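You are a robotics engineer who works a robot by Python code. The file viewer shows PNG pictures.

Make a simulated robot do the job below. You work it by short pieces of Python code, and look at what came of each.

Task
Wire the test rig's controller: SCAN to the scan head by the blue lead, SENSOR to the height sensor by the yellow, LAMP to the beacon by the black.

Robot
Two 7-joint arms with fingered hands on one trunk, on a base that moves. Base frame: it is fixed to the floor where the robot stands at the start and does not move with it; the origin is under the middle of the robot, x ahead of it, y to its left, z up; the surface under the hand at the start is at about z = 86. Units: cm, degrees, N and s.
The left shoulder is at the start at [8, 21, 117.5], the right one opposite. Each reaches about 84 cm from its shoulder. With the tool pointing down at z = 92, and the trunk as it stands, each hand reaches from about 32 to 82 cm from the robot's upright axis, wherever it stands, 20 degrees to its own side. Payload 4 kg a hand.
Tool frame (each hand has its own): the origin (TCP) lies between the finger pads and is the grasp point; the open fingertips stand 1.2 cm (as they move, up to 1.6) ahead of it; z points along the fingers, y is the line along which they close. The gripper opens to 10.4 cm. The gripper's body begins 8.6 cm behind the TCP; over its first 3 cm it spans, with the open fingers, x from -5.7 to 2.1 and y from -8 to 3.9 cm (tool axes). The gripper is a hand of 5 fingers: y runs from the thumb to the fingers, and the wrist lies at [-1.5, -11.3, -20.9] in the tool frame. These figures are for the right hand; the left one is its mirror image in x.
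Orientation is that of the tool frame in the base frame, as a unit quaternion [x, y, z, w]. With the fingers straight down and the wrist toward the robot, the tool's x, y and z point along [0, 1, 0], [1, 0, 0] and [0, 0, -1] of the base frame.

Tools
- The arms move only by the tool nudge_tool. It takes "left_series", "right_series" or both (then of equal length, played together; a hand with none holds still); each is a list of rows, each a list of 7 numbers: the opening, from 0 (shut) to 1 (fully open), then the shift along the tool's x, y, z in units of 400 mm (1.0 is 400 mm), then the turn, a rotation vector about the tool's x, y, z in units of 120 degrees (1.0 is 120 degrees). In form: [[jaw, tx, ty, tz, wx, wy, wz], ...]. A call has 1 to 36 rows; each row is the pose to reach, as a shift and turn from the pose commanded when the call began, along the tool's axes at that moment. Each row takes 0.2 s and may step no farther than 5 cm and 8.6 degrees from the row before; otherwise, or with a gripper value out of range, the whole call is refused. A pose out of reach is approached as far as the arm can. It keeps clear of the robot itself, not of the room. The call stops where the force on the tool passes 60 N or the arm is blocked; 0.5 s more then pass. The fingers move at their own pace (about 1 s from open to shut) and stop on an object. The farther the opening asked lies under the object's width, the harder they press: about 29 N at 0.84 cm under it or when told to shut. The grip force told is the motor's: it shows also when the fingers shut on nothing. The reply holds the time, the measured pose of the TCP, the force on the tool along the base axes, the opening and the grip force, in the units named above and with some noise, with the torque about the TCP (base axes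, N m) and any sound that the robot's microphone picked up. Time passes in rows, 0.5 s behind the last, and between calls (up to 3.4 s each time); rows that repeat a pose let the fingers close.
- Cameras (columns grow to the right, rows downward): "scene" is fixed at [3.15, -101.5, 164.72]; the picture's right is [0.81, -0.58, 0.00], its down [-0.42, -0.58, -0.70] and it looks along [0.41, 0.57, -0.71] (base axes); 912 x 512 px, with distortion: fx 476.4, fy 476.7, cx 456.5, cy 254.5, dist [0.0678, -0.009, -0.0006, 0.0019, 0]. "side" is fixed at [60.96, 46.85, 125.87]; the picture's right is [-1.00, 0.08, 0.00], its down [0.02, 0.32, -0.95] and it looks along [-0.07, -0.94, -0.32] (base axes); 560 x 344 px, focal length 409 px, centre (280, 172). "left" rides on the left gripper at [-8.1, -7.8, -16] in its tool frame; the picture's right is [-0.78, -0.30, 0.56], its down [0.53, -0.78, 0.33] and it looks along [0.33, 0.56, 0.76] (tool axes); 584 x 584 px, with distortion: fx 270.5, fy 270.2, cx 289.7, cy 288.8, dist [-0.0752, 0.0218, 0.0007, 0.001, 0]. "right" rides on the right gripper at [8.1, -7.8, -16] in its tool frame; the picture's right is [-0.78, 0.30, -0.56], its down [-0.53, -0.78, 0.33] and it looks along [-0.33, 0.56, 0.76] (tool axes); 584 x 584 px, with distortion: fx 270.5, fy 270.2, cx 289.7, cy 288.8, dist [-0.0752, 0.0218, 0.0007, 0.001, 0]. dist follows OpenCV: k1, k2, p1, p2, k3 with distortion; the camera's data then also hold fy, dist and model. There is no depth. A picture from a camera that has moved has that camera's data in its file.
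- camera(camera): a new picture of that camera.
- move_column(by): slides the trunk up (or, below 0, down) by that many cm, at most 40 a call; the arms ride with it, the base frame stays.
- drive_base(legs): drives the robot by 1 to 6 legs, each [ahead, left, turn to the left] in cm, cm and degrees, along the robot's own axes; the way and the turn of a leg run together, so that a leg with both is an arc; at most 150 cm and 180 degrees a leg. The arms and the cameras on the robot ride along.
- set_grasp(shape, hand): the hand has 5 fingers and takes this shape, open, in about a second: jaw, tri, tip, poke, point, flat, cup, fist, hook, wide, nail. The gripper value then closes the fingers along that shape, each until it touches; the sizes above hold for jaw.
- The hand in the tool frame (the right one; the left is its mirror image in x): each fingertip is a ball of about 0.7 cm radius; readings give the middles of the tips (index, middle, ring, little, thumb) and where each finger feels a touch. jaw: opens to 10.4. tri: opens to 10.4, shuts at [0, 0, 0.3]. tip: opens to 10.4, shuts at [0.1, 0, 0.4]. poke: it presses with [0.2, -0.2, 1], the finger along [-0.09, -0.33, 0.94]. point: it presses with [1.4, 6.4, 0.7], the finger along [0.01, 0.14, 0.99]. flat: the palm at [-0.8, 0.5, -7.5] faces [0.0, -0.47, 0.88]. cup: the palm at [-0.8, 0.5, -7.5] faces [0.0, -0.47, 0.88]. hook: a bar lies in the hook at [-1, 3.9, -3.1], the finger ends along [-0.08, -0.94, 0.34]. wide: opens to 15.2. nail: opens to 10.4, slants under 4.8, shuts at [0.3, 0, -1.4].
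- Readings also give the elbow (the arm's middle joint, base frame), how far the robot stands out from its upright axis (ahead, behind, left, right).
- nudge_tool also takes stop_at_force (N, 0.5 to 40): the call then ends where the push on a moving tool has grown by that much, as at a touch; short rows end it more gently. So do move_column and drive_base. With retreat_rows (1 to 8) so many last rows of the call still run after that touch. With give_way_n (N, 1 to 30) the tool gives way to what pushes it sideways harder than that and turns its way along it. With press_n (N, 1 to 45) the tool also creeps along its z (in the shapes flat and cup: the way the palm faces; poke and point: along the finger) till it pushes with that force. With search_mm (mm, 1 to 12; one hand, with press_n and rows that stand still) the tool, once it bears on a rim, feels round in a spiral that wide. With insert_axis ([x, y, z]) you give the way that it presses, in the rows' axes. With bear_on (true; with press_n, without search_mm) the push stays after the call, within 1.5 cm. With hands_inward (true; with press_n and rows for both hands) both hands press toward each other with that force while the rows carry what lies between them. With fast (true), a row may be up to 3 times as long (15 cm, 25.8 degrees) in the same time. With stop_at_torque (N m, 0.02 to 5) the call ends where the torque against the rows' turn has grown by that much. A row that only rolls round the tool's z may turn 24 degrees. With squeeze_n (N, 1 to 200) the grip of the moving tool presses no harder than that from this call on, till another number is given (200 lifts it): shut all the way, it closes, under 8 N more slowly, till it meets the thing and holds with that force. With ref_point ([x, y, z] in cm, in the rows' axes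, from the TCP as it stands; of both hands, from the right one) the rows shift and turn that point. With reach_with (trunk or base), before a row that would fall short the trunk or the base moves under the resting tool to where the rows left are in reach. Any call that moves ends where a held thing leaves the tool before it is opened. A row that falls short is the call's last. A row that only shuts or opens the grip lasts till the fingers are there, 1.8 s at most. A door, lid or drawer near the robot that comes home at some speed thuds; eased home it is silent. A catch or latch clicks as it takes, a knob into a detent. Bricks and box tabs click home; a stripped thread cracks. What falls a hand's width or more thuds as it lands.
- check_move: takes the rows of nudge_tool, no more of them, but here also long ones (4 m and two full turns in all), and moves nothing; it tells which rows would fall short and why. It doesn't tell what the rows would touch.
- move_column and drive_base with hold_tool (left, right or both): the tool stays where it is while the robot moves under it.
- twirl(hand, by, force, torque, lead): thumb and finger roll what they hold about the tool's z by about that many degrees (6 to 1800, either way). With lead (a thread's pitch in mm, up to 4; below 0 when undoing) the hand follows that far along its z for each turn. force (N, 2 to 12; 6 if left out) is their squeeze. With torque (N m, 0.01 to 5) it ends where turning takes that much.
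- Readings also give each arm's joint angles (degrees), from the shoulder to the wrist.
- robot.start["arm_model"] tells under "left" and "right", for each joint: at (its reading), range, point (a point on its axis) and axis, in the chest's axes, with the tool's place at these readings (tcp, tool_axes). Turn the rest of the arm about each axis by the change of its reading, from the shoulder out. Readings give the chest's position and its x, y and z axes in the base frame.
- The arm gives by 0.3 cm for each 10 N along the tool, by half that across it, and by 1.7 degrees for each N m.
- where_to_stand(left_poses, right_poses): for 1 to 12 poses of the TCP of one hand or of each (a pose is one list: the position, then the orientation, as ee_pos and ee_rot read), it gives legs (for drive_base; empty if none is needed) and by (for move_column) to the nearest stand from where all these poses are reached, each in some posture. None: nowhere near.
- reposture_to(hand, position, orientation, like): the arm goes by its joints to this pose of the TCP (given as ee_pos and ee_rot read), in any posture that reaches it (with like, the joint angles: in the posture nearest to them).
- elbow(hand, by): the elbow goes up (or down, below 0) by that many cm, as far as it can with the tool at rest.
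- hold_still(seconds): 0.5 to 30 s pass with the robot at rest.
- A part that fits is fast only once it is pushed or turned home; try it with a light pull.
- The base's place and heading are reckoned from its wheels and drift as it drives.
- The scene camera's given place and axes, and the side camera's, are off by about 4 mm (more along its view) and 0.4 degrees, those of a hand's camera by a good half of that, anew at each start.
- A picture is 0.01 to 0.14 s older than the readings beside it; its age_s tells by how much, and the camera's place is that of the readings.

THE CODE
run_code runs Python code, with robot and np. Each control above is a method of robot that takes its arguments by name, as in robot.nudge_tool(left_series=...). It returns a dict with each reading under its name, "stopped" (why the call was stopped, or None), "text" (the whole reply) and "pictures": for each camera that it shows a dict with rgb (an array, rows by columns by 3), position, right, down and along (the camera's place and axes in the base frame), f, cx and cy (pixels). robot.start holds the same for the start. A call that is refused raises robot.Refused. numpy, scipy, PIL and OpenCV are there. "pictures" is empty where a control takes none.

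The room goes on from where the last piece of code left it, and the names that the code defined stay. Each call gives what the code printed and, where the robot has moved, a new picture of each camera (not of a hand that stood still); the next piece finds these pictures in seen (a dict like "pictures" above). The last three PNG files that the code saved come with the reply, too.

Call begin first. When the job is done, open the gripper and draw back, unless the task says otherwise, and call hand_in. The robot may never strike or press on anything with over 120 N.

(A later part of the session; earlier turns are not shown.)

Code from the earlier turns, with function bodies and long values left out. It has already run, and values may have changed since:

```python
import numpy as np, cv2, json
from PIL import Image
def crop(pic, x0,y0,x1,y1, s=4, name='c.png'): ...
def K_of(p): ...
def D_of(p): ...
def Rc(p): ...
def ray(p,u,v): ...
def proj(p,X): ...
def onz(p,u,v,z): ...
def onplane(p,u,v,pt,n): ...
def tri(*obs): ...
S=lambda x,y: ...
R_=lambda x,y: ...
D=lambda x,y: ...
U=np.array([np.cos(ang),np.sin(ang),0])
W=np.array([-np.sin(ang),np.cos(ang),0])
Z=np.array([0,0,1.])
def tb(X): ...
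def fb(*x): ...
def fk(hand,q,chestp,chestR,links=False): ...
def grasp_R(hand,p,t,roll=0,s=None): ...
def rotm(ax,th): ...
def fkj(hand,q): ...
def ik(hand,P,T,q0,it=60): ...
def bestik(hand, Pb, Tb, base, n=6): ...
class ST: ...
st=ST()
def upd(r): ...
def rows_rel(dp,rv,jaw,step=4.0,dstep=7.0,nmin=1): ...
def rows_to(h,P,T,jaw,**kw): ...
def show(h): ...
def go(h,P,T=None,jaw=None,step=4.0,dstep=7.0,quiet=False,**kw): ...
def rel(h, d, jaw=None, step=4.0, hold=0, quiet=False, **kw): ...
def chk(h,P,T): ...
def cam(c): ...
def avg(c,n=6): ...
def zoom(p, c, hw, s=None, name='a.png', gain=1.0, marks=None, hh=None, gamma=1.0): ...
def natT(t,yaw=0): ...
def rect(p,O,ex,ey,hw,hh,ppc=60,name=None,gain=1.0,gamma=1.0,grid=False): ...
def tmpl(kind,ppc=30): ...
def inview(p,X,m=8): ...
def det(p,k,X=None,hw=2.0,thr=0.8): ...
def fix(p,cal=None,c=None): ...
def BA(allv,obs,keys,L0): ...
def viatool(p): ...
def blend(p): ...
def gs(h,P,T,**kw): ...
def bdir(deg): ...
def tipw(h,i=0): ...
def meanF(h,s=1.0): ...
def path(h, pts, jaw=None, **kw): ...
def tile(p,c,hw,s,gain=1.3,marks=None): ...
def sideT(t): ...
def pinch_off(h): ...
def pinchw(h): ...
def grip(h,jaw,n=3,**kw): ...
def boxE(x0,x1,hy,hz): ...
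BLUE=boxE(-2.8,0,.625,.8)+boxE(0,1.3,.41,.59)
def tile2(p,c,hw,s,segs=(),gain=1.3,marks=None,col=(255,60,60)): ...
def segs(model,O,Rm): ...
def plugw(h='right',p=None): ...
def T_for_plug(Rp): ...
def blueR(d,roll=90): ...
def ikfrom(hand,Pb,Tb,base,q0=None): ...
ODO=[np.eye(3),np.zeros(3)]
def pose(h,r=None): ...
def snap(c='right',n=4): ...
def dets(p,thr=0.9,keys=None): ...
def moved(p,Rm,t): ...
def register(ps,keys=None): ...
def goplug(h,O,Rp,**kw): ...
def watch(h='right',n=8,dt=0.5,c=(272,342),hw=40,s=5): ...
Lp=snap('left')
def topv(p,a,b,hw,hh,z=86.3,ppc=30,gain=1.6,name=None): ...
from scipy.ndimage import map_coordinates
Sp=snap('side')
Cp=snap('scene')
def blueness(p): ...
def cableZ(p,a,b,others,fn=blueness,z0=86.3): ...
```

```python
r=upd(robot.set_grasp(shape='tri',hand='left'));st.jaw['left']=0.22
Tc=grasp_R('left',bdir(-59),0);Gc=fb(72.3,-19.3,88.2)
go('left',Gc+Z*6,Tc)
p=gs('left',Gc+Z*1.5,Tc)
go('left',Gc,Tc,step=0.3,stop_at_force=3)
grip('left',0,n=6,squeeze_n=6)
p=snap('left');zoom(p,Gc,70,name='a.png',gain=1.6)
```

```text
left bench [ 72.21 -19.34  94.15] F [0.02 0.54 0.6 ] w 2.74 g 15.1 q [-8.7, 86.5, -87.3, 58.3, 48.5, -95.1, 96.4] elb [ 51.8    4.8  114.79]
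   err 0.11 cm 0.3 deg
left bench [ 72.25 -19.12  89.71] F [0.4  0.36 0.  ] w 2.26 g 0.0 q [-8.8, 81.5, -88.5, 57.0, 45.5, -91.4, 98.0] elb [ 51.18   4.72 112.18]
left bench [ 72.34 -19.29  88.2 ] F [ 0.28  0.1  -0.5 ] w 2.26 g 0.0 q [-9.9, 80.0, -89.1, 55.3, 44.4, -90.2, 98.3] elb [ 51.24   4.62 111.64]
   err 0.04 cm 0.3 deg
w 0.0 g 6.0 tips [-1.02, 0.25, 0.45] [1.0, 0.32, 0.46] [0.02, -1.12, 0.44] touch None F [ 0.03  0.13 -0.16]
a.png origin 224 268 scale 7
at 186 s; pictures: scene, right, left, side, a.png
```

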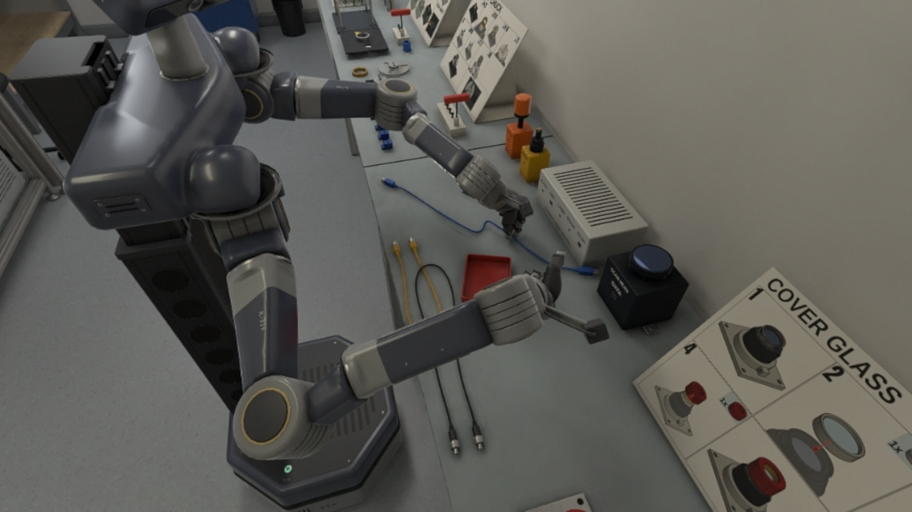

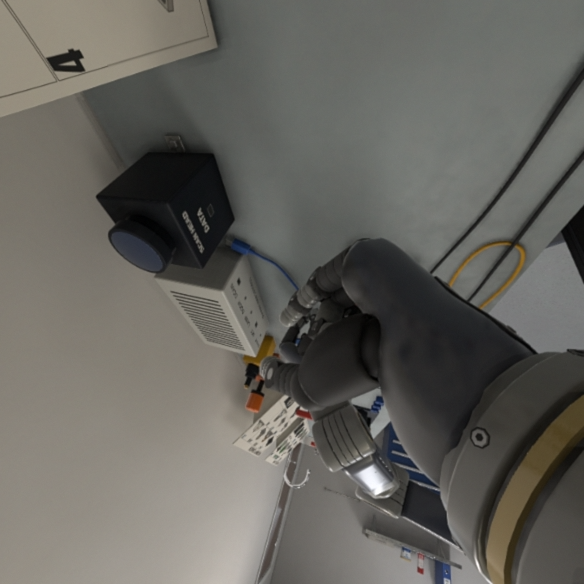

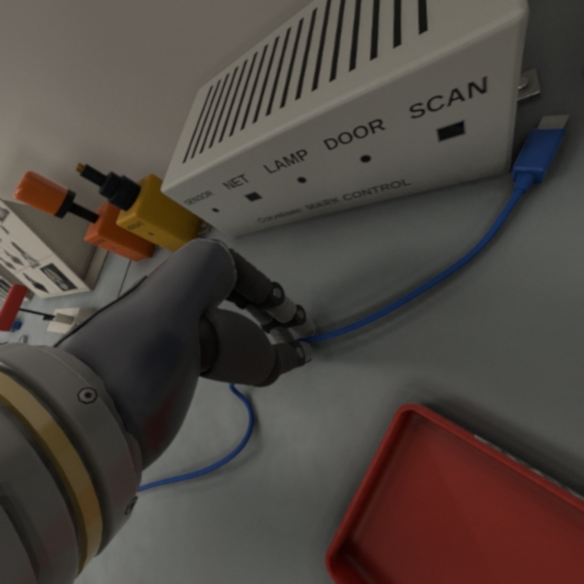

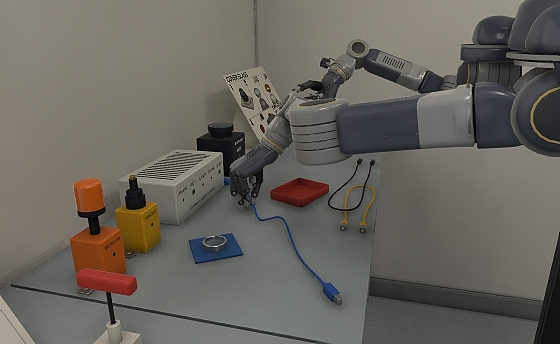

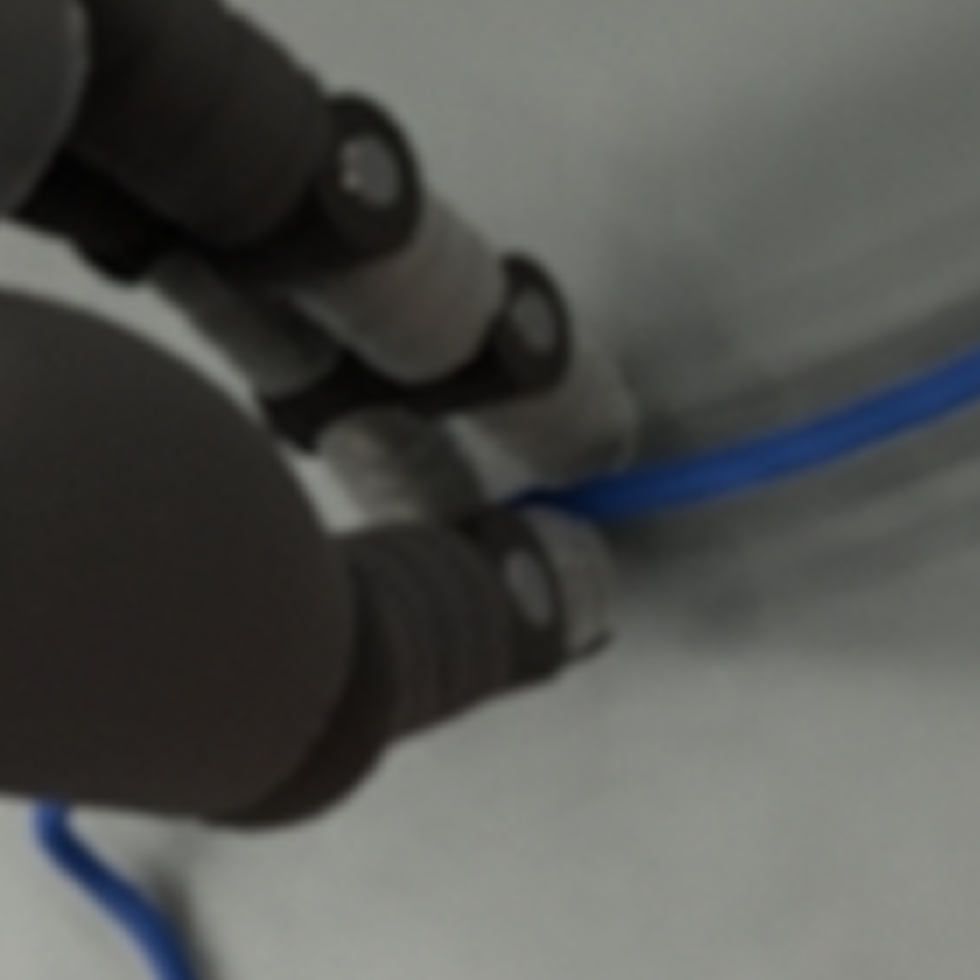

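```python
rel('left',[-3,0.5,0],step=0.4,stop_at_force=4);print(st.r.get('left_touch'))
p=snap('left');topv(p,76,-24,16,12,name='a.png');Sp=snap('side');zoom(Sp,Gc,50,name='b.png',gain=1.4)
```

```text
left bench [ 69.37 -18.96  88.24] F [-0.06 -0.44 -0.3 ] w 0.0 g 6.0 q [-7.4, 78.7, -89.8, 63.8, 43.6, -93.9, 103.1] elb [ 51.49   5.52 111.39]
None
b.png origin 197 151 scale 10
at 188 s; pictures: scene, left, side, a.png, b.png
```

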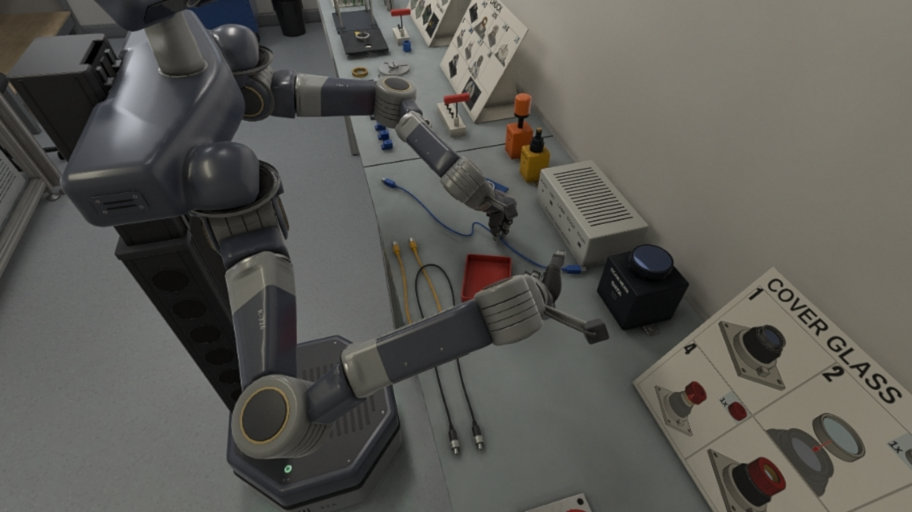

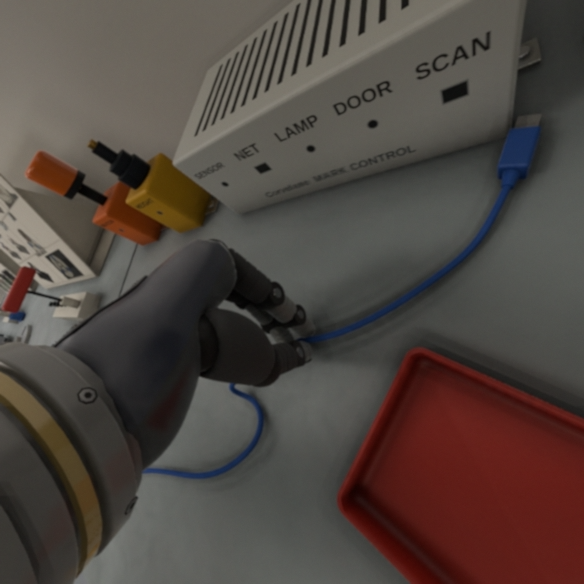

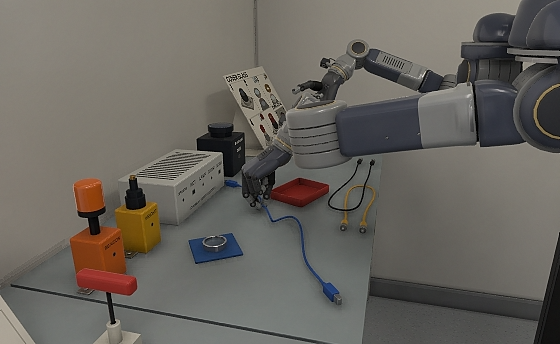

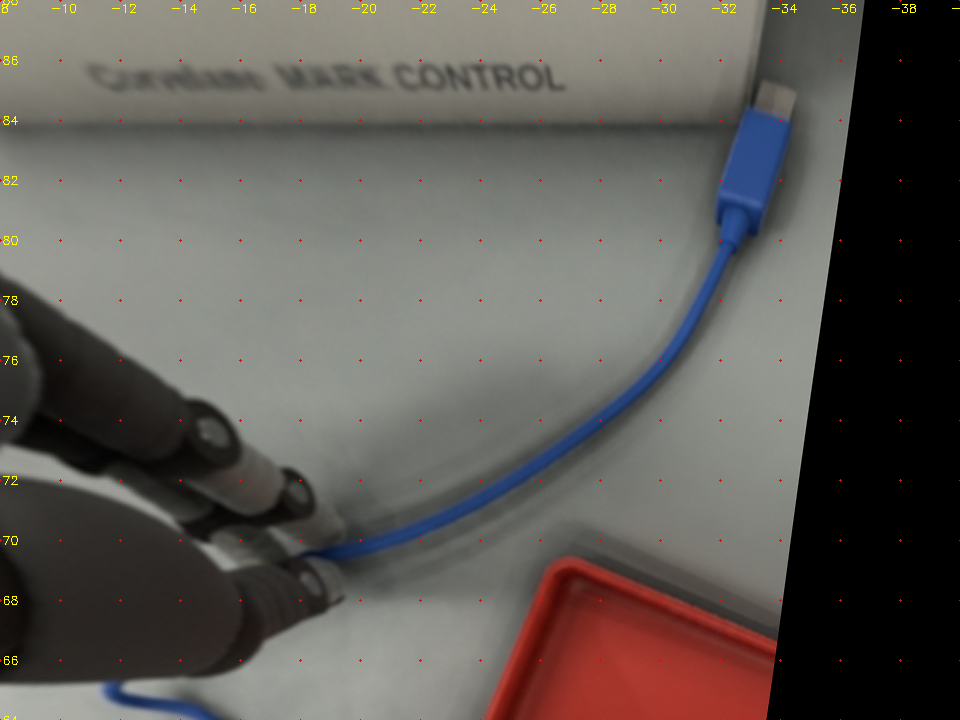

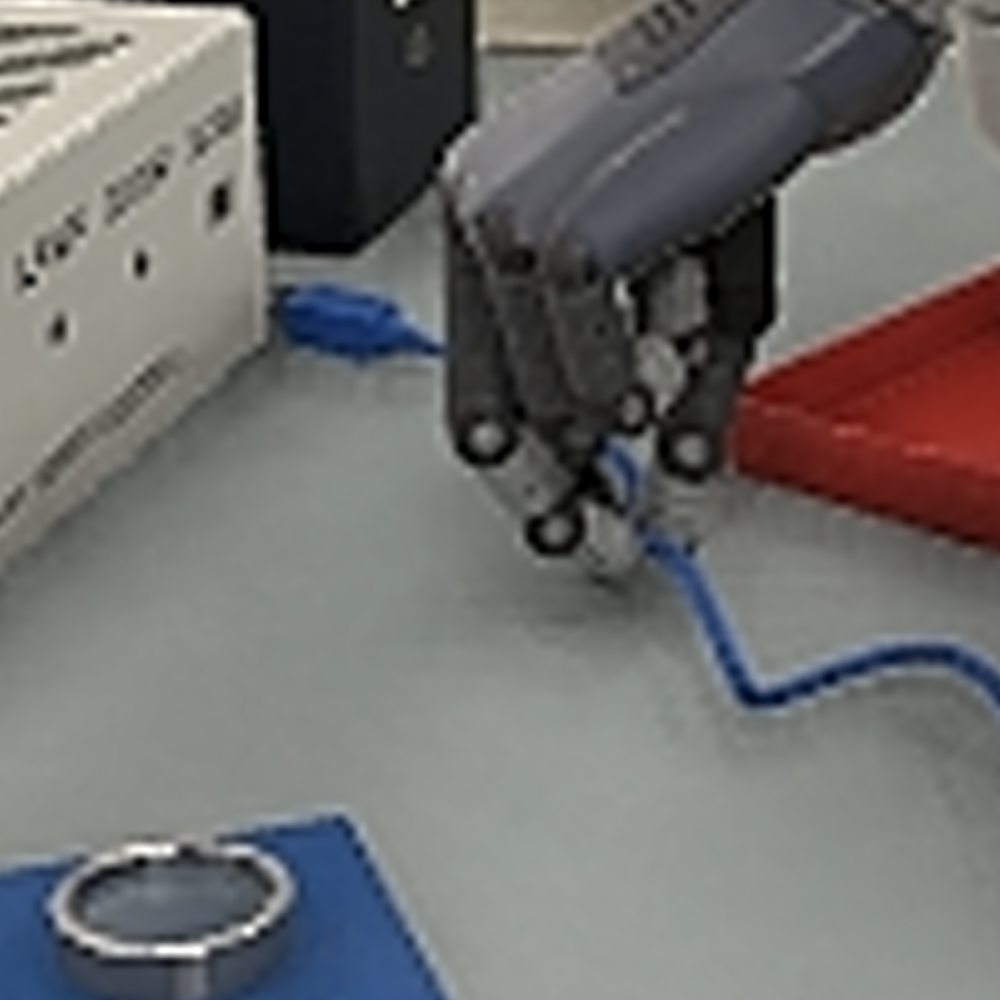

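```python
rel('left',[-3.5,1.8,0],step=0.4,stop_at_force=4,quiet=True)
rel('left',[-3,4.5,0],step=0.4,stop_at_force=4)
p=snap('left');topv(p,72,-22,16,12,name='a.png')
grip('left',0.25,n=4);rel('left',[0,0,8],step=1.5)
p=snap('left');topv(p,72,-22,16,12,name='b.png');
```

```text
left bench [ 62.63 -12.47  88.21] F [ 0.31  0.32 -0.2 ] w 0.0 g 6.1 q [7.0, 77.2, -93.0, 89.7, 43.0, -102.2, 111.7] elb [ 50.9   12.89 110.55]
w 2.77 g 0.0 tips [-0.74, 1.99, 0.36] [0.85, 1.98, 0.38] [-0.05, -2.09, 0.26] touch None F [ 0.36 -0.08  0.06]
left bench [ 62.71 -12.58  96.36] F [-0.42  0.28 -0.1 ] w 2.77 g 0.1 q [6.8, 93.3, -92.6, 91.4, 59.3, -103.1, 112.5] elb [ 51.29  13.06 118.72]
at 197 s; pictures: scene, left, side, a.png, b.png
```

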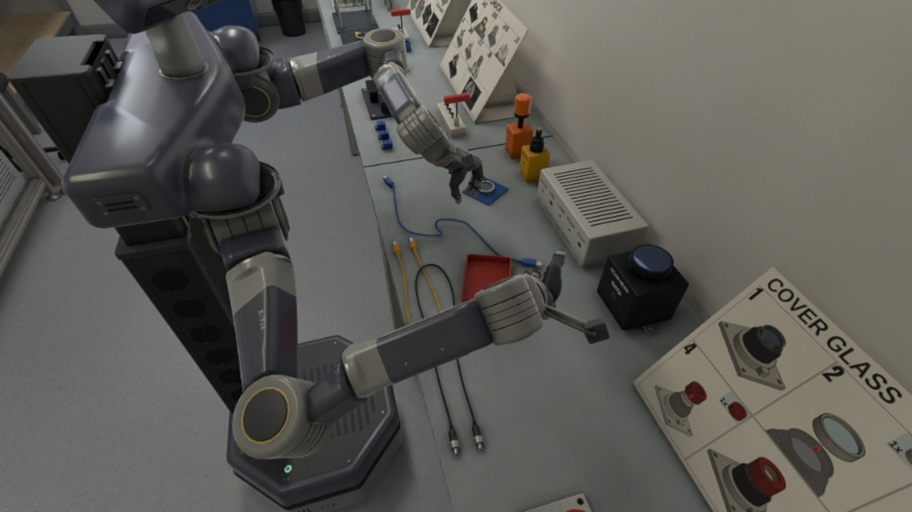

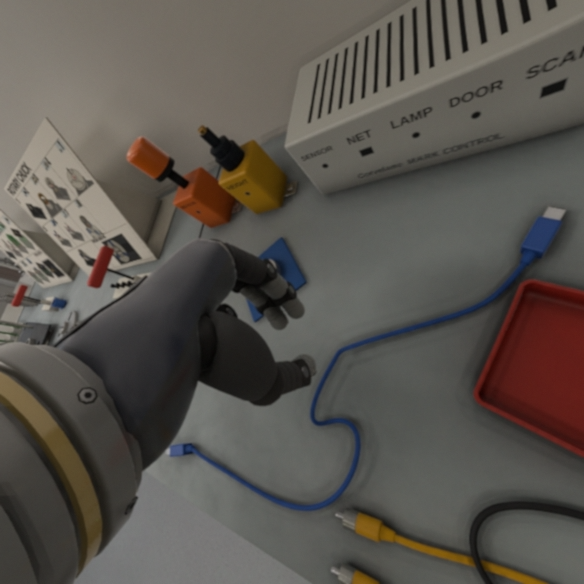

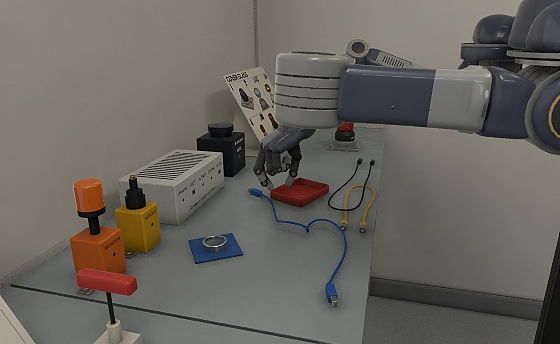

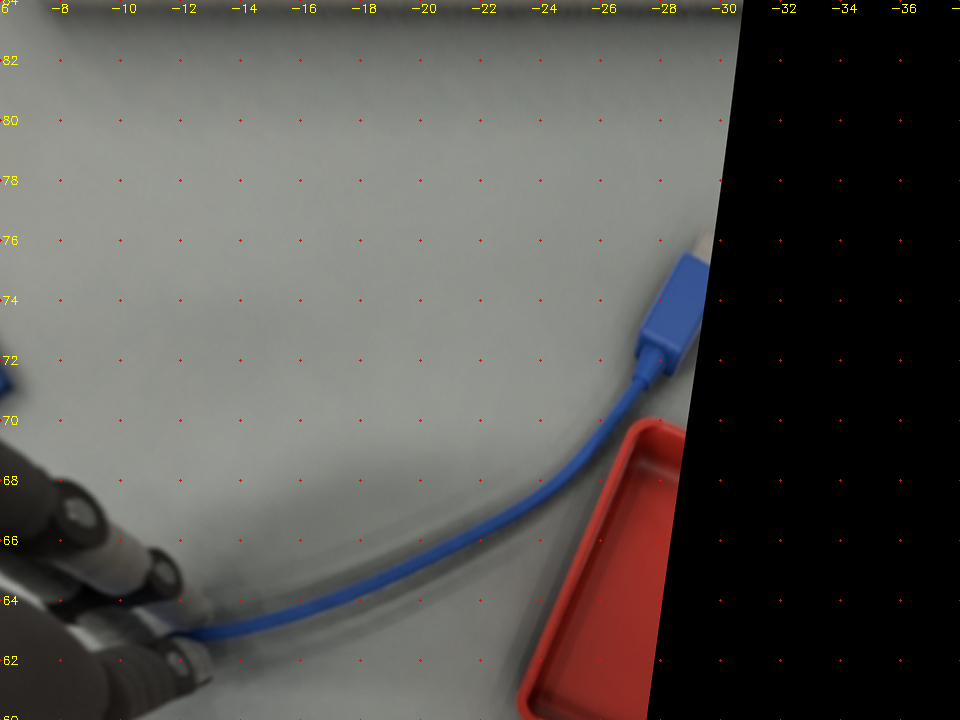

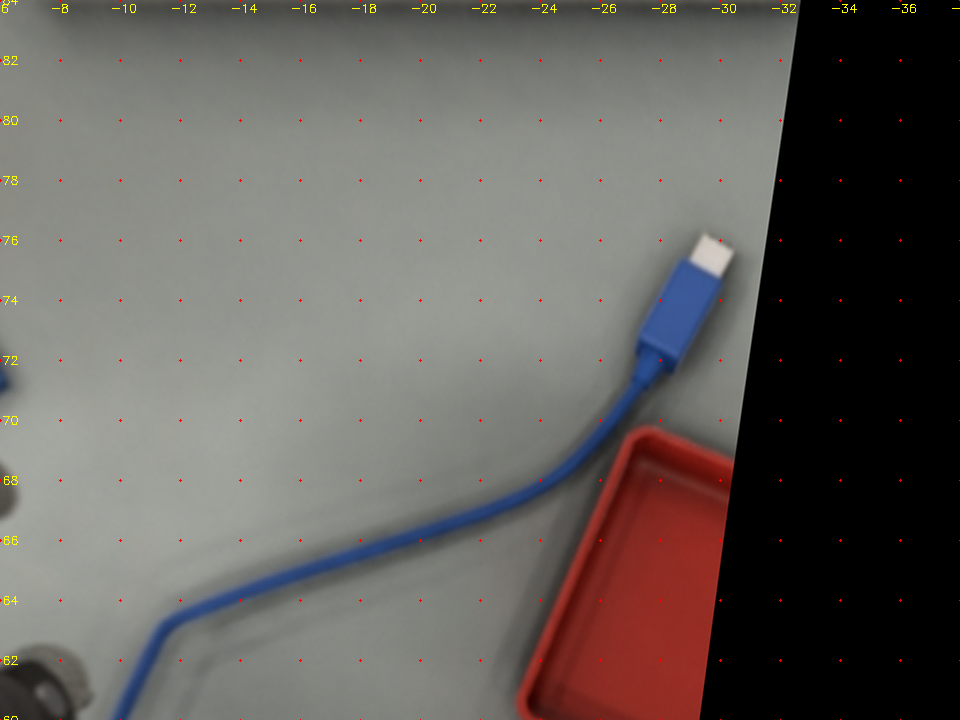

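```python
topv(p,73.5,-28.5,5,5,z=87.3,ppc=90,name='a.png')
go('left',fb(45,25,112),natT(0),jaw=0.1)
for base in [(14,-13,0,116.5),(20,-10,0,116.5),(20,-10,0,122),(20,-10,15,120),(17,-10,20,120),(17,-15,30,120),(20,-20,20,120),(22,-20,0,120)]:
    o=[bestik('right',P,grasp_R('right',tb(bdir(d)),7),base,n=10) for P,d in [([73.3,-28.4,87.3],-28),([82,-30,91.3],0),([82,-45,91.3],0)]]
    print(base)
    for x in o: print('    ',x[0] if x else None)
```

```text
left bench [ 44.83  25.01 111.9 ] F [-0.08 -0.67  0.1 ] w 1.22 g 0.0 q [102.8, 82.4, -41.8, 118.9, 97.2, -100.1, 15.5] elb [ 14.61  36.69 111.8 ]
   err 0.20 cm 0.4 deg
(14, -13, 0, 116.5)
     (22, array([-33.,  85., 105.,  31.,  45.,  93., -54.]), array([ 46., -16., 114.]))
     (18, array([-24.,  80.,  59.,  20.,  85.,  89., -81.]), array([ 48., -20., 110.]))
     (31, array([ -16.,   79.,   70.,   33., -102.,  -77.,   81.]), array([ 50., -24., 110.]))
(20, -10, 0, 116.5)
     (33, array([-46.,  87., 105.,  59.,  47.,  82., -65.]), array([ 47.,  -8., 115.]))
     (35, array([ -40.,   78.,   77.,   53., -108.,  -80.,   83.]), array([ 49., -11., 110.]))
     (37, array([-22.,  69.,  62.,  58., -87., -78.,  65.]), array([ 53., -19., 105.]))
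(20, -10, 0, 122)
     (37, array([-44.,  82., 110.,  55.,  47.,  78., -60.]), array([ 48.,  -9., 119.]))
     (41, array([-39.,  75.,  84.,  50.,  69.,  74., -92.]), array([ 49., -11., 114.]))
     (51, array([ -25.,   73.,   82.,   55., -103.,  -64.,   71.]), array([ 53., -17., 113.]))
(20, -10, 15, 120)
     (37, array([-36.,  86., 110.,  74.,  49.,  71., -69.]), array([ 50.,  -3., 119.]))
     (44, array([ -32.,   80.,   94.,   70.,   64.,   65., -102.]), array([ 51.,  -5., 115.]))
     (49, array([-14.,  69.,  79.,  72., -92., -66.,  57.]), array([ 56., -13., 109.]))
(17, -10, 20, 120)
     (40, array([-29.,  83., 107.,  71.,  52.,  73., -71.]), array([ 50.,  -3., 117.]))
     (46, array([ -24.,   76.,   87.,   66.,   71.,   69., -103.]), array([ 51.,  -5., 113.]))
     (48, array([ -5.,  69.,  76.,  67., -92., -67.,  58.]), array([ 56., -13., 109.]))
(17, -15, 30, 120)
     (38, array([-25.,  85., 109.,  77.,  51.,  72., -69.]), array([ 50.,  -4., 118.]))
     (45, array([ -21.,   79.,   93.,   73.,   65.,   66., -102.]), array([ 51.,  -5., 115.]))
     (47, array([  -2.,   67.,   77.,   76.,   90.,   68., -124.]), array([ 56., -13., 108.]))
(20, -20, 20, 120)
     (36, array([-40.,  86., 110.,  69.,  49.,  79., -58.]), array([ 48., -10., 118.]))
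     (42, array([-37.,  79.,  92.,  67.,  62.,  73., -91.]), array([ 49., -11., 115.]))
     (44, array([-23.,  68.,  79.,  77., -95., -71.,  65.]), array([ 53., -17., 108.]))
(22, -20, 0, 120)
     (27, array([-52.,  83., 108.,  49.,  49.,  88., -51.]), array([ 47., -16., 117.]))
     (38, array([-48.,  85., 100.,  46.,  48.,  77., -78.]), array([ 48., -17., 118.]))
     (38, array([-39.,  86., 102.,  62.,  52.,  61., -97.]), array([ 52., -20., 118.]))
at 200 s; pictures: scene, right, left, side, a.png
```

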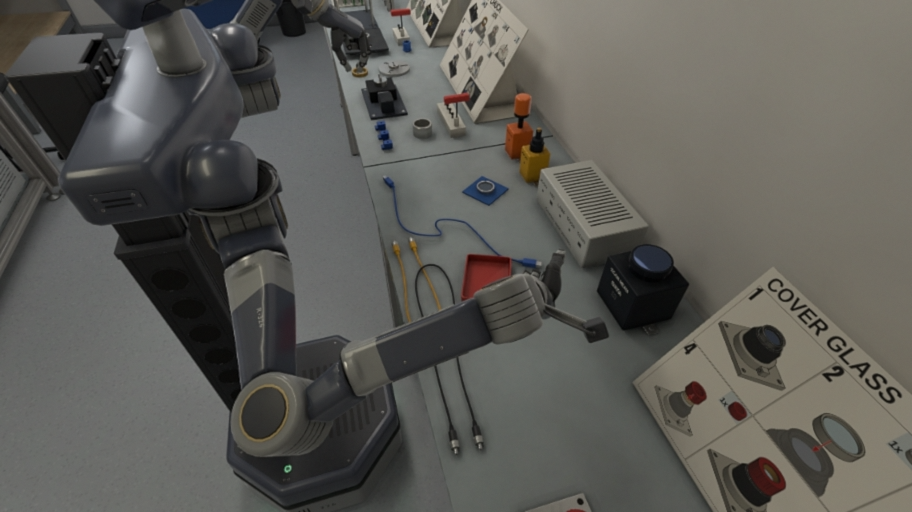

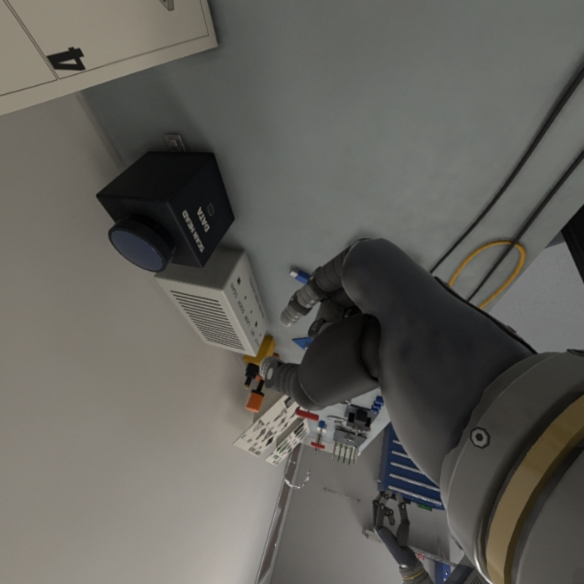

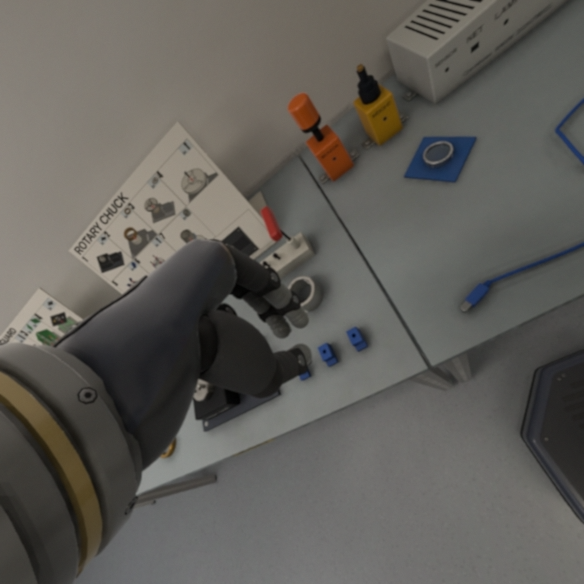

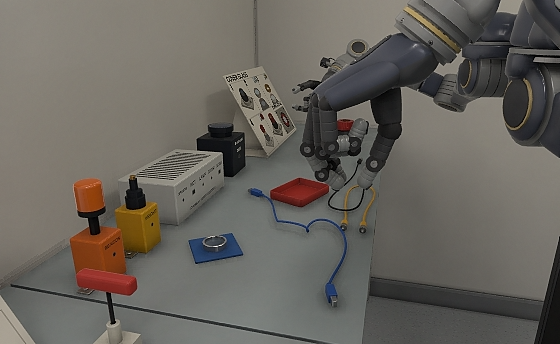

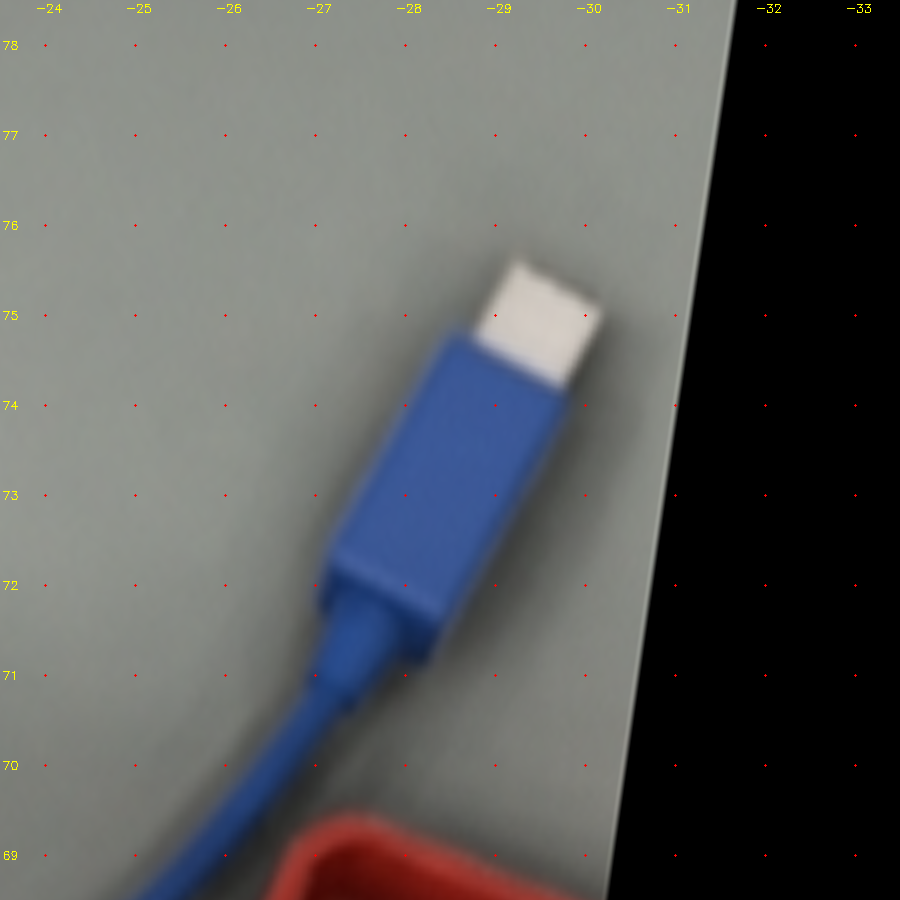

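```python
def ikout(hand,Pb,Tb,base,q3s=(-30,-60,-90)):
    best=None
    for q3 in q3s:
      for q1 in (20,50):
        o=ikfrom(hand,Pb,Tb,base,[q1,70,q3,70,60,-80,120])
        if o[1]<0.1 and o[0][2]<0 and (best is None or o[2]>best[2]): best=o
    return best
for base in [(17,-10,20,120),(17,-10,20,130),(20,-10,20,135),(20,-10,30,140),(15,0,20,130),(14,10,10,130),(14,10,20,130),(20,-20,30,135)]:
    print(base)
    for P,d in [([73.3,-28.4,87.3],-28),([82,-30,91.3],0),([82,-45,91.3],0)]: print('    ',ikout('right',P,grasp_R('right',tb(bdir(d)),7),base))
```

```text
(17, -10, 20, 120)
     (array([  41.,   84., -109.,   71.,   78., -106.,  171.]), np.float64(0.0), 1, array([ 59., -40., 118.]))
     (array([  43.,   87., -104.,   66.,   63.,  -98.,  138.]), np.float64(0.0), 17, array([ 58., -40., 119.]))
     (array([ 62.,  84., -99.,  67.,  52., -92., 121.]), np.float64(0.0), 23, array([ 52., -48., 117.]))
(17, -10, 20, 130)
     (array([  40.,   58.,  -89.,   60.,   44., -109.,  162.]), np.float64(0.0), 6, array([ 55., -38., 114.]))
     (array([ 41.,  69., -95.,  57.,  43., -95., 135.]), np.float64(0.0), 20, array([ 57., -39., 119.]))
     (array([ 60.,  68., -95.,  58.,  37., -86., 120.]), np.float64(0.0), 29, array([ 52., -46., 119.]))
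(20, -10, 20, 135)
     (array([  41.,   43.,  -75.,   60.,   22., -109.,  157.]), np.float64(0.0), 6, array([ 53., -36., 113.]))
     (array([ 43.,  59., -92.,  60.,  32., -95., 137.]), np.float64(0.0), 20, array([ 57., -39., 120.]))
     (array([ 63.,  60., -94.,  60.,  28., -84., 122.]), np.float64(0.0), 31, array([ 52., -46., 120.]))
(20, -10, 30, 140)
     (array([  45.,   25.,  -45.,   59.,  -10., -103.,  143.]), np.float64(0.0), 12, array([ 48., -29., 112.]))
     (array([ 60.,  49., -90.,  60.,  20., -90., 134.]), np.float64(0.0), 25, array([ 56., -37., 120.]))
     (array([ 75.,  39., -66.,  58.,  -3., -80., 107.]), np.float64(0.0), 32, array([ 49., -38., 116.]))
(15, 0, 20, 130)
     (array([  52.,   61.,  -92.,   57.,   41., -102.,  151.]), np.float64(0.0), 13, array([ 51., -32., 116.]))
     (array([ 50.,  69., -94.,  53.,  39., -87., 123.]), np.float64(0.0), 28, array([ 52., -33., 119.]))
     (array([ 62.,  70., -92.,  42.,  38., -74., 107.]), np.float64(0.0), 40, array([ 49., -37., 120.]))
(14, 10, 10, 130)
     (array([ 40.,  64., -90.,  40.,  42., -92., 138.]), np.float64(0.0), 23, array([ 48., -24., 117.]))
     (array([ 36.,  64., -68.,  32.,  20., -78., 104.]), np.float64(0.0), 30, array([ 48., -22., 116.]))
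     None
(14, 10, 20, 130)
     (array([ 60.,  63., -92.,  50.,  39., -94., 139.]), np.float64(0.0), 21, array([ 48., -25., 117.]))
     (array([ 57.,  69., -92.,  44.,  38., -78., 112.]), np.float64(0.0), 37, array([ 50., -25., 120.]))
     (array([ 54.,  69., -62.,  12.,  22., -59.,  84.]), np.float64(0.0), 10, array([ 50., -24., 119.]))
(20, -20, 30, 135)
     (array([  37.,   37.,  -61.,   60.,   14., -115.,  161.]), np.float64(0.0), 0, array([ 54., -38., 111.]))
     (array([  45.,   58.,  -91.,   62.,   34., -100.,  145.]), np.float64(0.0), 15, array([ 61., -42., 119.]))
     (array([ 70.,  57., -96.,  70.,  27., -93., 132.]), np.float64(0.0), 22, array([ 55., -52., 119.]))
at 200 s; pictures: none, as the robot has not moved
```

```python
def basepose():
    x,y,hd=st.r['robot x, y, heading'];P=ODO[0]@np.array([x,y,0])+ODO[1];d=ODO[0]@np.array([np.cos(np.radians(hd)),np.sin(np.radians(hd)),0]);d=tb(d)
    return tb(P)[0],tb(P)[1],np.degrees(np.arctan2(d[1],d[0]))
def drive_to(a,b,hd,turn_first=True,**kw):
    a0,b0,h0=basepose();hm=hd if turn_first else h0;c,s=np.cos(np.radians(hm)),np.sin(np.radians(hm));da,db=a-a0,b-b0
    mv=[float(c*da+s*db),float(-s*da+c*db),0];tn=[0,0,float(hd-h0)]
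    legs=[tn,mv] if turn_first else [mv,tn];legs=[l for l in legs if np.abs(l).max()>0.4]
    r=upd(robot.drive_base(legs=legs,**kw));print('base',np.array(basepose()),'chest z',r['chest position'][2])
def trunk(z,**kw):
    r=upd(robot.move_column(by=float(z-st.r['chest position'][2]),**kw));print('chest z',r['chest position'][2])
print(basepose())
trunk(129)
r=upd(robot.set_grasp(shape='tri',hand='right'));st.jaw['right']=0.27
go('right',fb(68,-52,112),grasp_R('right',bdir(10),7))
drive_to(13,4,20,turn_first=True);show('right');show('left')
```

```text
(np.float64(13.543139375302685), np.float64(-12.737323458974643), np.float64(-0.298569351319772))
chest z 129.05
right bench [ 68.05 -51.81 111.92] F [-0.06  1.36  0.1 ] w 2.65 g 0.2 q [52.7, 100.3, -93.9, 85.9, 64.1, -95.1, 113.9] elb [ 37.2  -59.21 134.65]
   err 0.21 cm 0.2 deg
base [12.9   3.67 20.6 ] chest z 129.09
right bench [ 77.68 -13.44 111.97] F [ 1.61  0.25 -0.3 ] w 2.65 g 0.1 q [52.7, 100.3, -94.0, 85.9, 64.0, -95.1, 113.7] elb [ 51.37 -30.75 134.32]
left bench [ 28.88  50.65 123.45] F [ 0.47  0.48 -0.4 ] w 1.22 g 0.1 q [103.0, 82.2, -41.7, 119.2, 97.1, -100.1, 15.6] elb [ -3.55  50.49 123.43]
at 210 s; pictures: scene, right, left, side
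```

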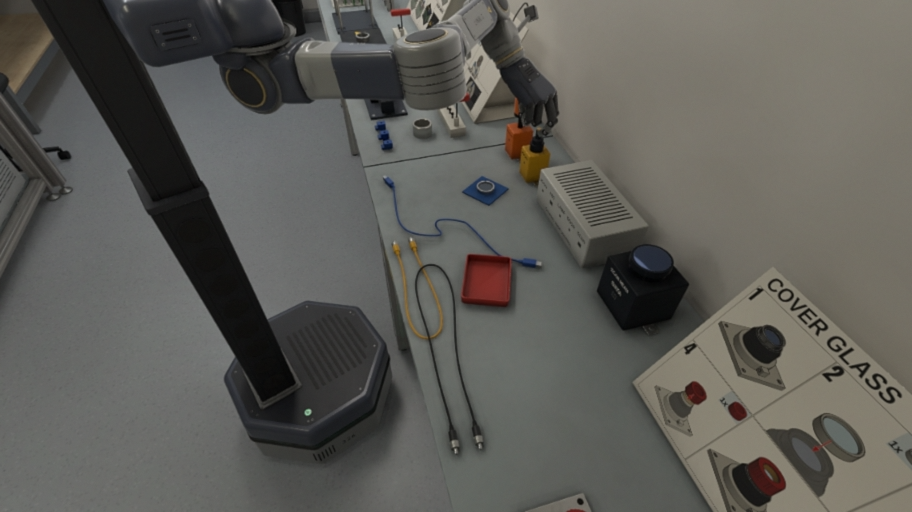

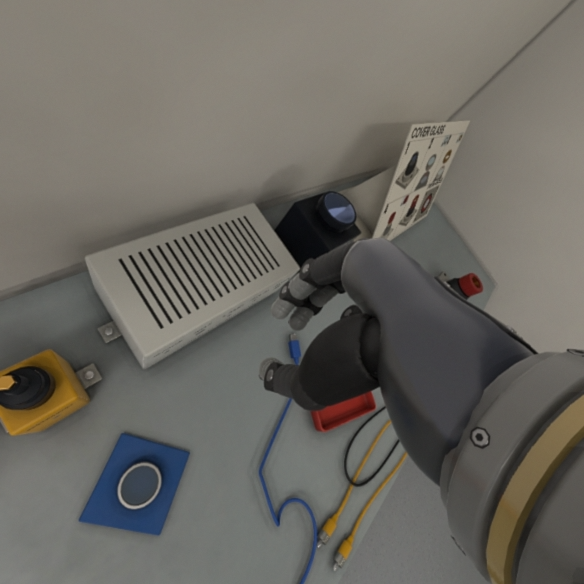

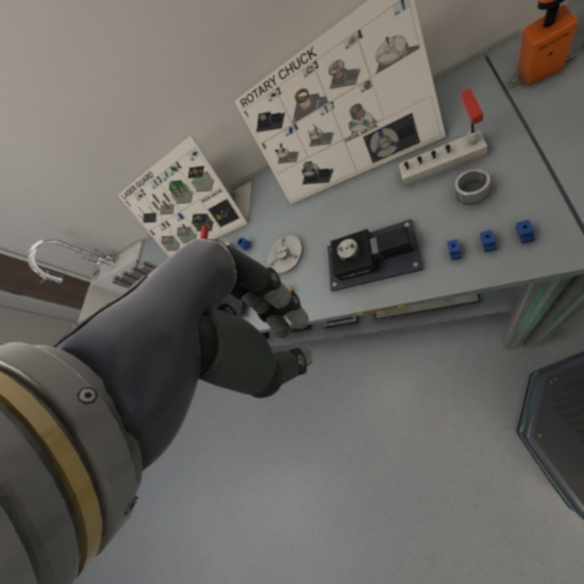

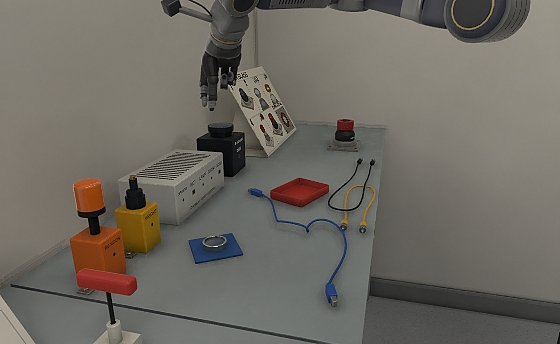

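```python
Ra=gs('right',fb(64,-15,101),grasp_R('right',bdir(25),7))
Rb_=gs('right',fb(66,-27,95),grasp_R('right',bdir(0),7))
register([Ra,Rb_])
pd=bdir(-28.4);Tp=grasp_R('right',pd,7);chk('right',fb(72,-28,88),Tp)
p=gs('right',fb(70,-27,92),Tp)
topv(p,73.5,-28.5,5,5,z=87.3,ppc=90,name='a.png');print(st.r['right_fingertips'])
```

```text
right bench [ 63.89 -15.05 100.97] F [ 0.29 -0.53 -0.4 ] w 2.65 g 0.1 q [62.5, 88.9, -107.4, 114.1, 52.9, -99.1, 142.0] elb [ 48.61 -34.98 129.03]
right bench [ 66.1  -26.9   95.15] F [ 1.08 -0.04  0.3 ] w 2.65 g 0.0 q [72.1, 83.4, -112.2, 97.1, 52.0, -94.2, 144.8] elb [ 44.78 -38.03 126.3 ]
reg [-0.02 -0.04 -0.02 -0.02] rms 0.41290520440100237 [['SENSOR', 'NET', 'LAMP', 'DOOR', 'SCAN'], ['DOOR', 'SCAN', 'DATA']]
every row is in reach
right fingertips at the last pose, as now bent (base frame): [[57.4, -52.7, 87.6], [56.3, -51.4, 87.4], [56.8, -47.8, 93.0], [56.1, -46.8, 93.6], [60.1, -49.2, 87.6]]
right bench [ 70.12 -26.93  91.88] F [-0.81 -0.71  1.  ] w 2.65 g 0.0 q [58.5, 74.8, -104.9, 69.5, 58.6, -102.2, 157.1] elb [ 49.23 -32.95 122.01]
[[1.02, 2.1, 0.44], [-0.87, 2.07, 0.44], [-2.54, -0.72, -5.46], [-3.63, -0.83, -6.23], [-0.03, -2.09, 0.33]]
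at 217 s; pictures: scene, right, side, a.png
```

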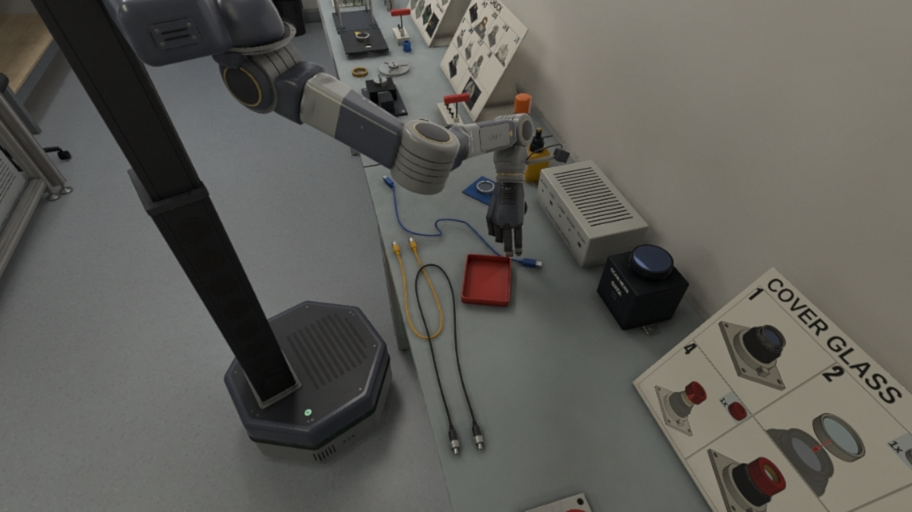

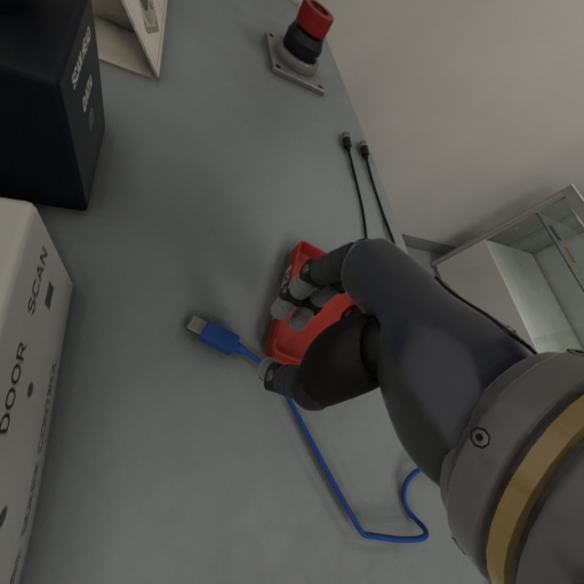

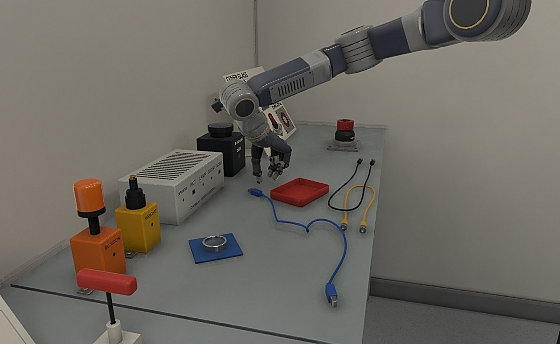

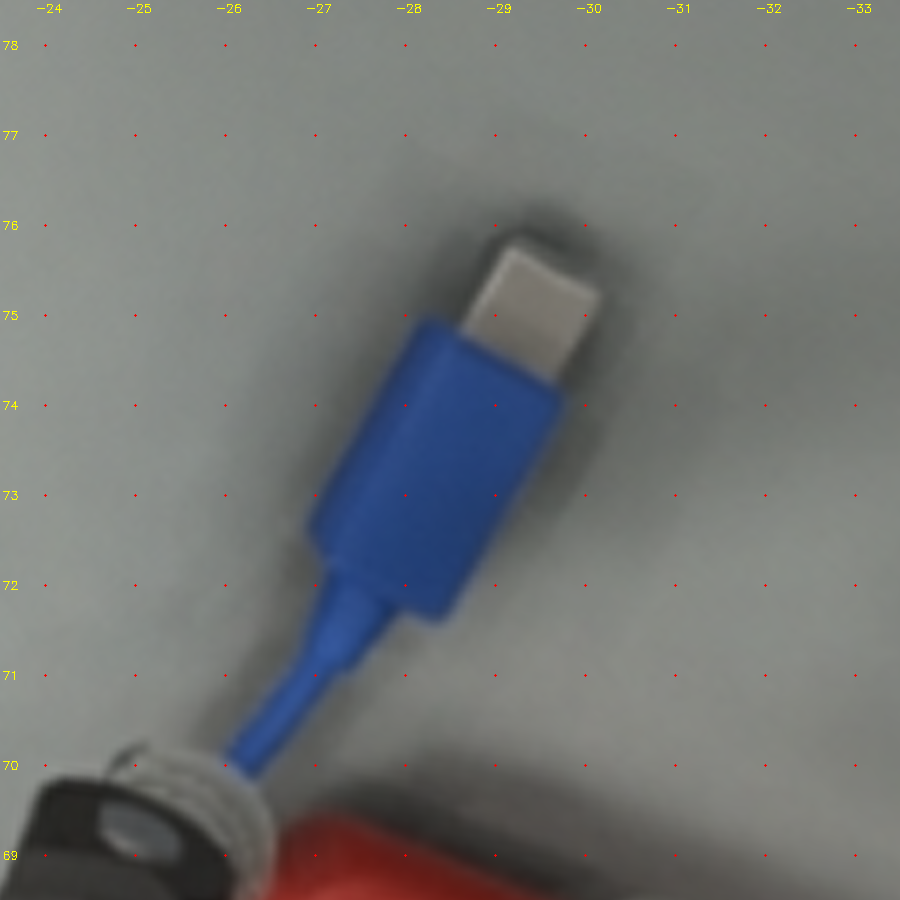

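```python
def descend(h,d,F=2.5,stp=0.1):
    n=int(np.ceil(d/stp));return path(h,[-Z*stp*k for k in range(1,n+1)],stop_at_force=F)
Cb=fb(73.2,-28.43,86.85);G=Cb-pd*0.15;po=np.array([0,0,0.38])
p=gs('right',G+Z*1.8-Tp@po,Tp)
descend('right',2.2);print(meanF('right'),st.r.get('right_touch'));show('right')
rel('right',[0,0,0.1],quiet=True)
p0=snap()
grip('right',0,n=6,squeeze_n=6);p1=snap()
grip('right',0,n=4,squeeze_n=16);p2=snap()
Og=fb(73.2,-28.43,86.675)+pd*1.4;Rg=blueR(pd,90);P_,T_=pose('right');plug=[T_.T@(Og-P_),T_.T@Rg]
Image.fromarray(np.hstack([tile2(q,Og,45,6,segs(BLUE,Og,Rg)) for q in(p0,p1,p2)])).save('b.png')
watch(n=8,dt=1.0)
```

```text
right bench [ 72.82 -28.42  89.03] F [-0.19  0.25  0.  ] w 2.65 g 0.1 q [53.9, 72.8, -105.9, 57.0, 58.5, -96.0, 151.6] elb [ 50.57 -30.92 120.87]
STOPPED: stopped in row 19 (right hand): the force on the tool changed by as much as was asked; the commanded pose now lies on the row's line, as far along as the tool got
[ 0.02  0.22 -0.12] None
right bench [ 72.87 -28.44  87.43] F [0.02 0.85 0.1 ] w 2.72 g 0.1 q [53.0, 71.0, -106.0, 54.5, 57.4, -94.4, 151.3] elb [ 50.59 -30.47 119.82]
w 1.05 g 5.6 tips [0.86, 1.18, 0.44] [-0.82, 1.28, 0.36] [-0.03, -1.39, 0.29] touch [[0.78, 0.74, 0.43], [-0.97, 0.73, 0.46], None, None, [0.06, -0.8, 0.27]] F [-0.05 -0.12  0.01]
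w 1.02 g 16.3 tips [0.81, 1.23, 0.4] [-0.86, 1.31, 0.39] [-0.04, -1.33, 0.36] touch [[0.77, 0.77, 0.4], [-0.81, 0.86, 0.31], None, None, [-0.05, -0.71, 0.31]] F [ 0.08 -0.22 -0.1 ]
227.5 1.01 16.2 [0.81, 1.23, 0.4] [-0.86, 1.31, 0.39] [-0.04, -1.33, 0.36]
228.5 1.01 16.1 [0.81, 1.23, 0.4] [-0.86, 1.31, 0.39] [-0.04, -1.33, 0.36]
229.5 1.01 16.2 [0.81, 1.23, 0.4] [-0.86, 1.31, 0.39] [-0.04, -1.33, 0.36]
230.5 1.01 15.9 [0.81, 1.23, 0.4] [-0.86, 1.31, 0.39] [-0.04, -1.33, 0.36]
231.5 0.99 16.2 [0.81, 1.23, 0.4] [-0.86, 1.31, 0.39] [-0.03, -1.4, 0.29]
232.5 0.99 15.6 [0.81, 1.23, 0.4] [-0.86, 1.31, 0.39] [-0.03, -1.4, 0.29]
233.5 0.99 15.5 [0.81, 1.23, 0.4] [-0.86, 1.31, 0.39] [-0.03, -1.4, 0.29]
234.5 0.99 16.4 [0.81, 1.23, 0.4] [-0.86, 1.31, 0.39] [-0.03, -1.4, 0.29]
at 235 s; pictures: scene, right, side, b.png, a.png
```

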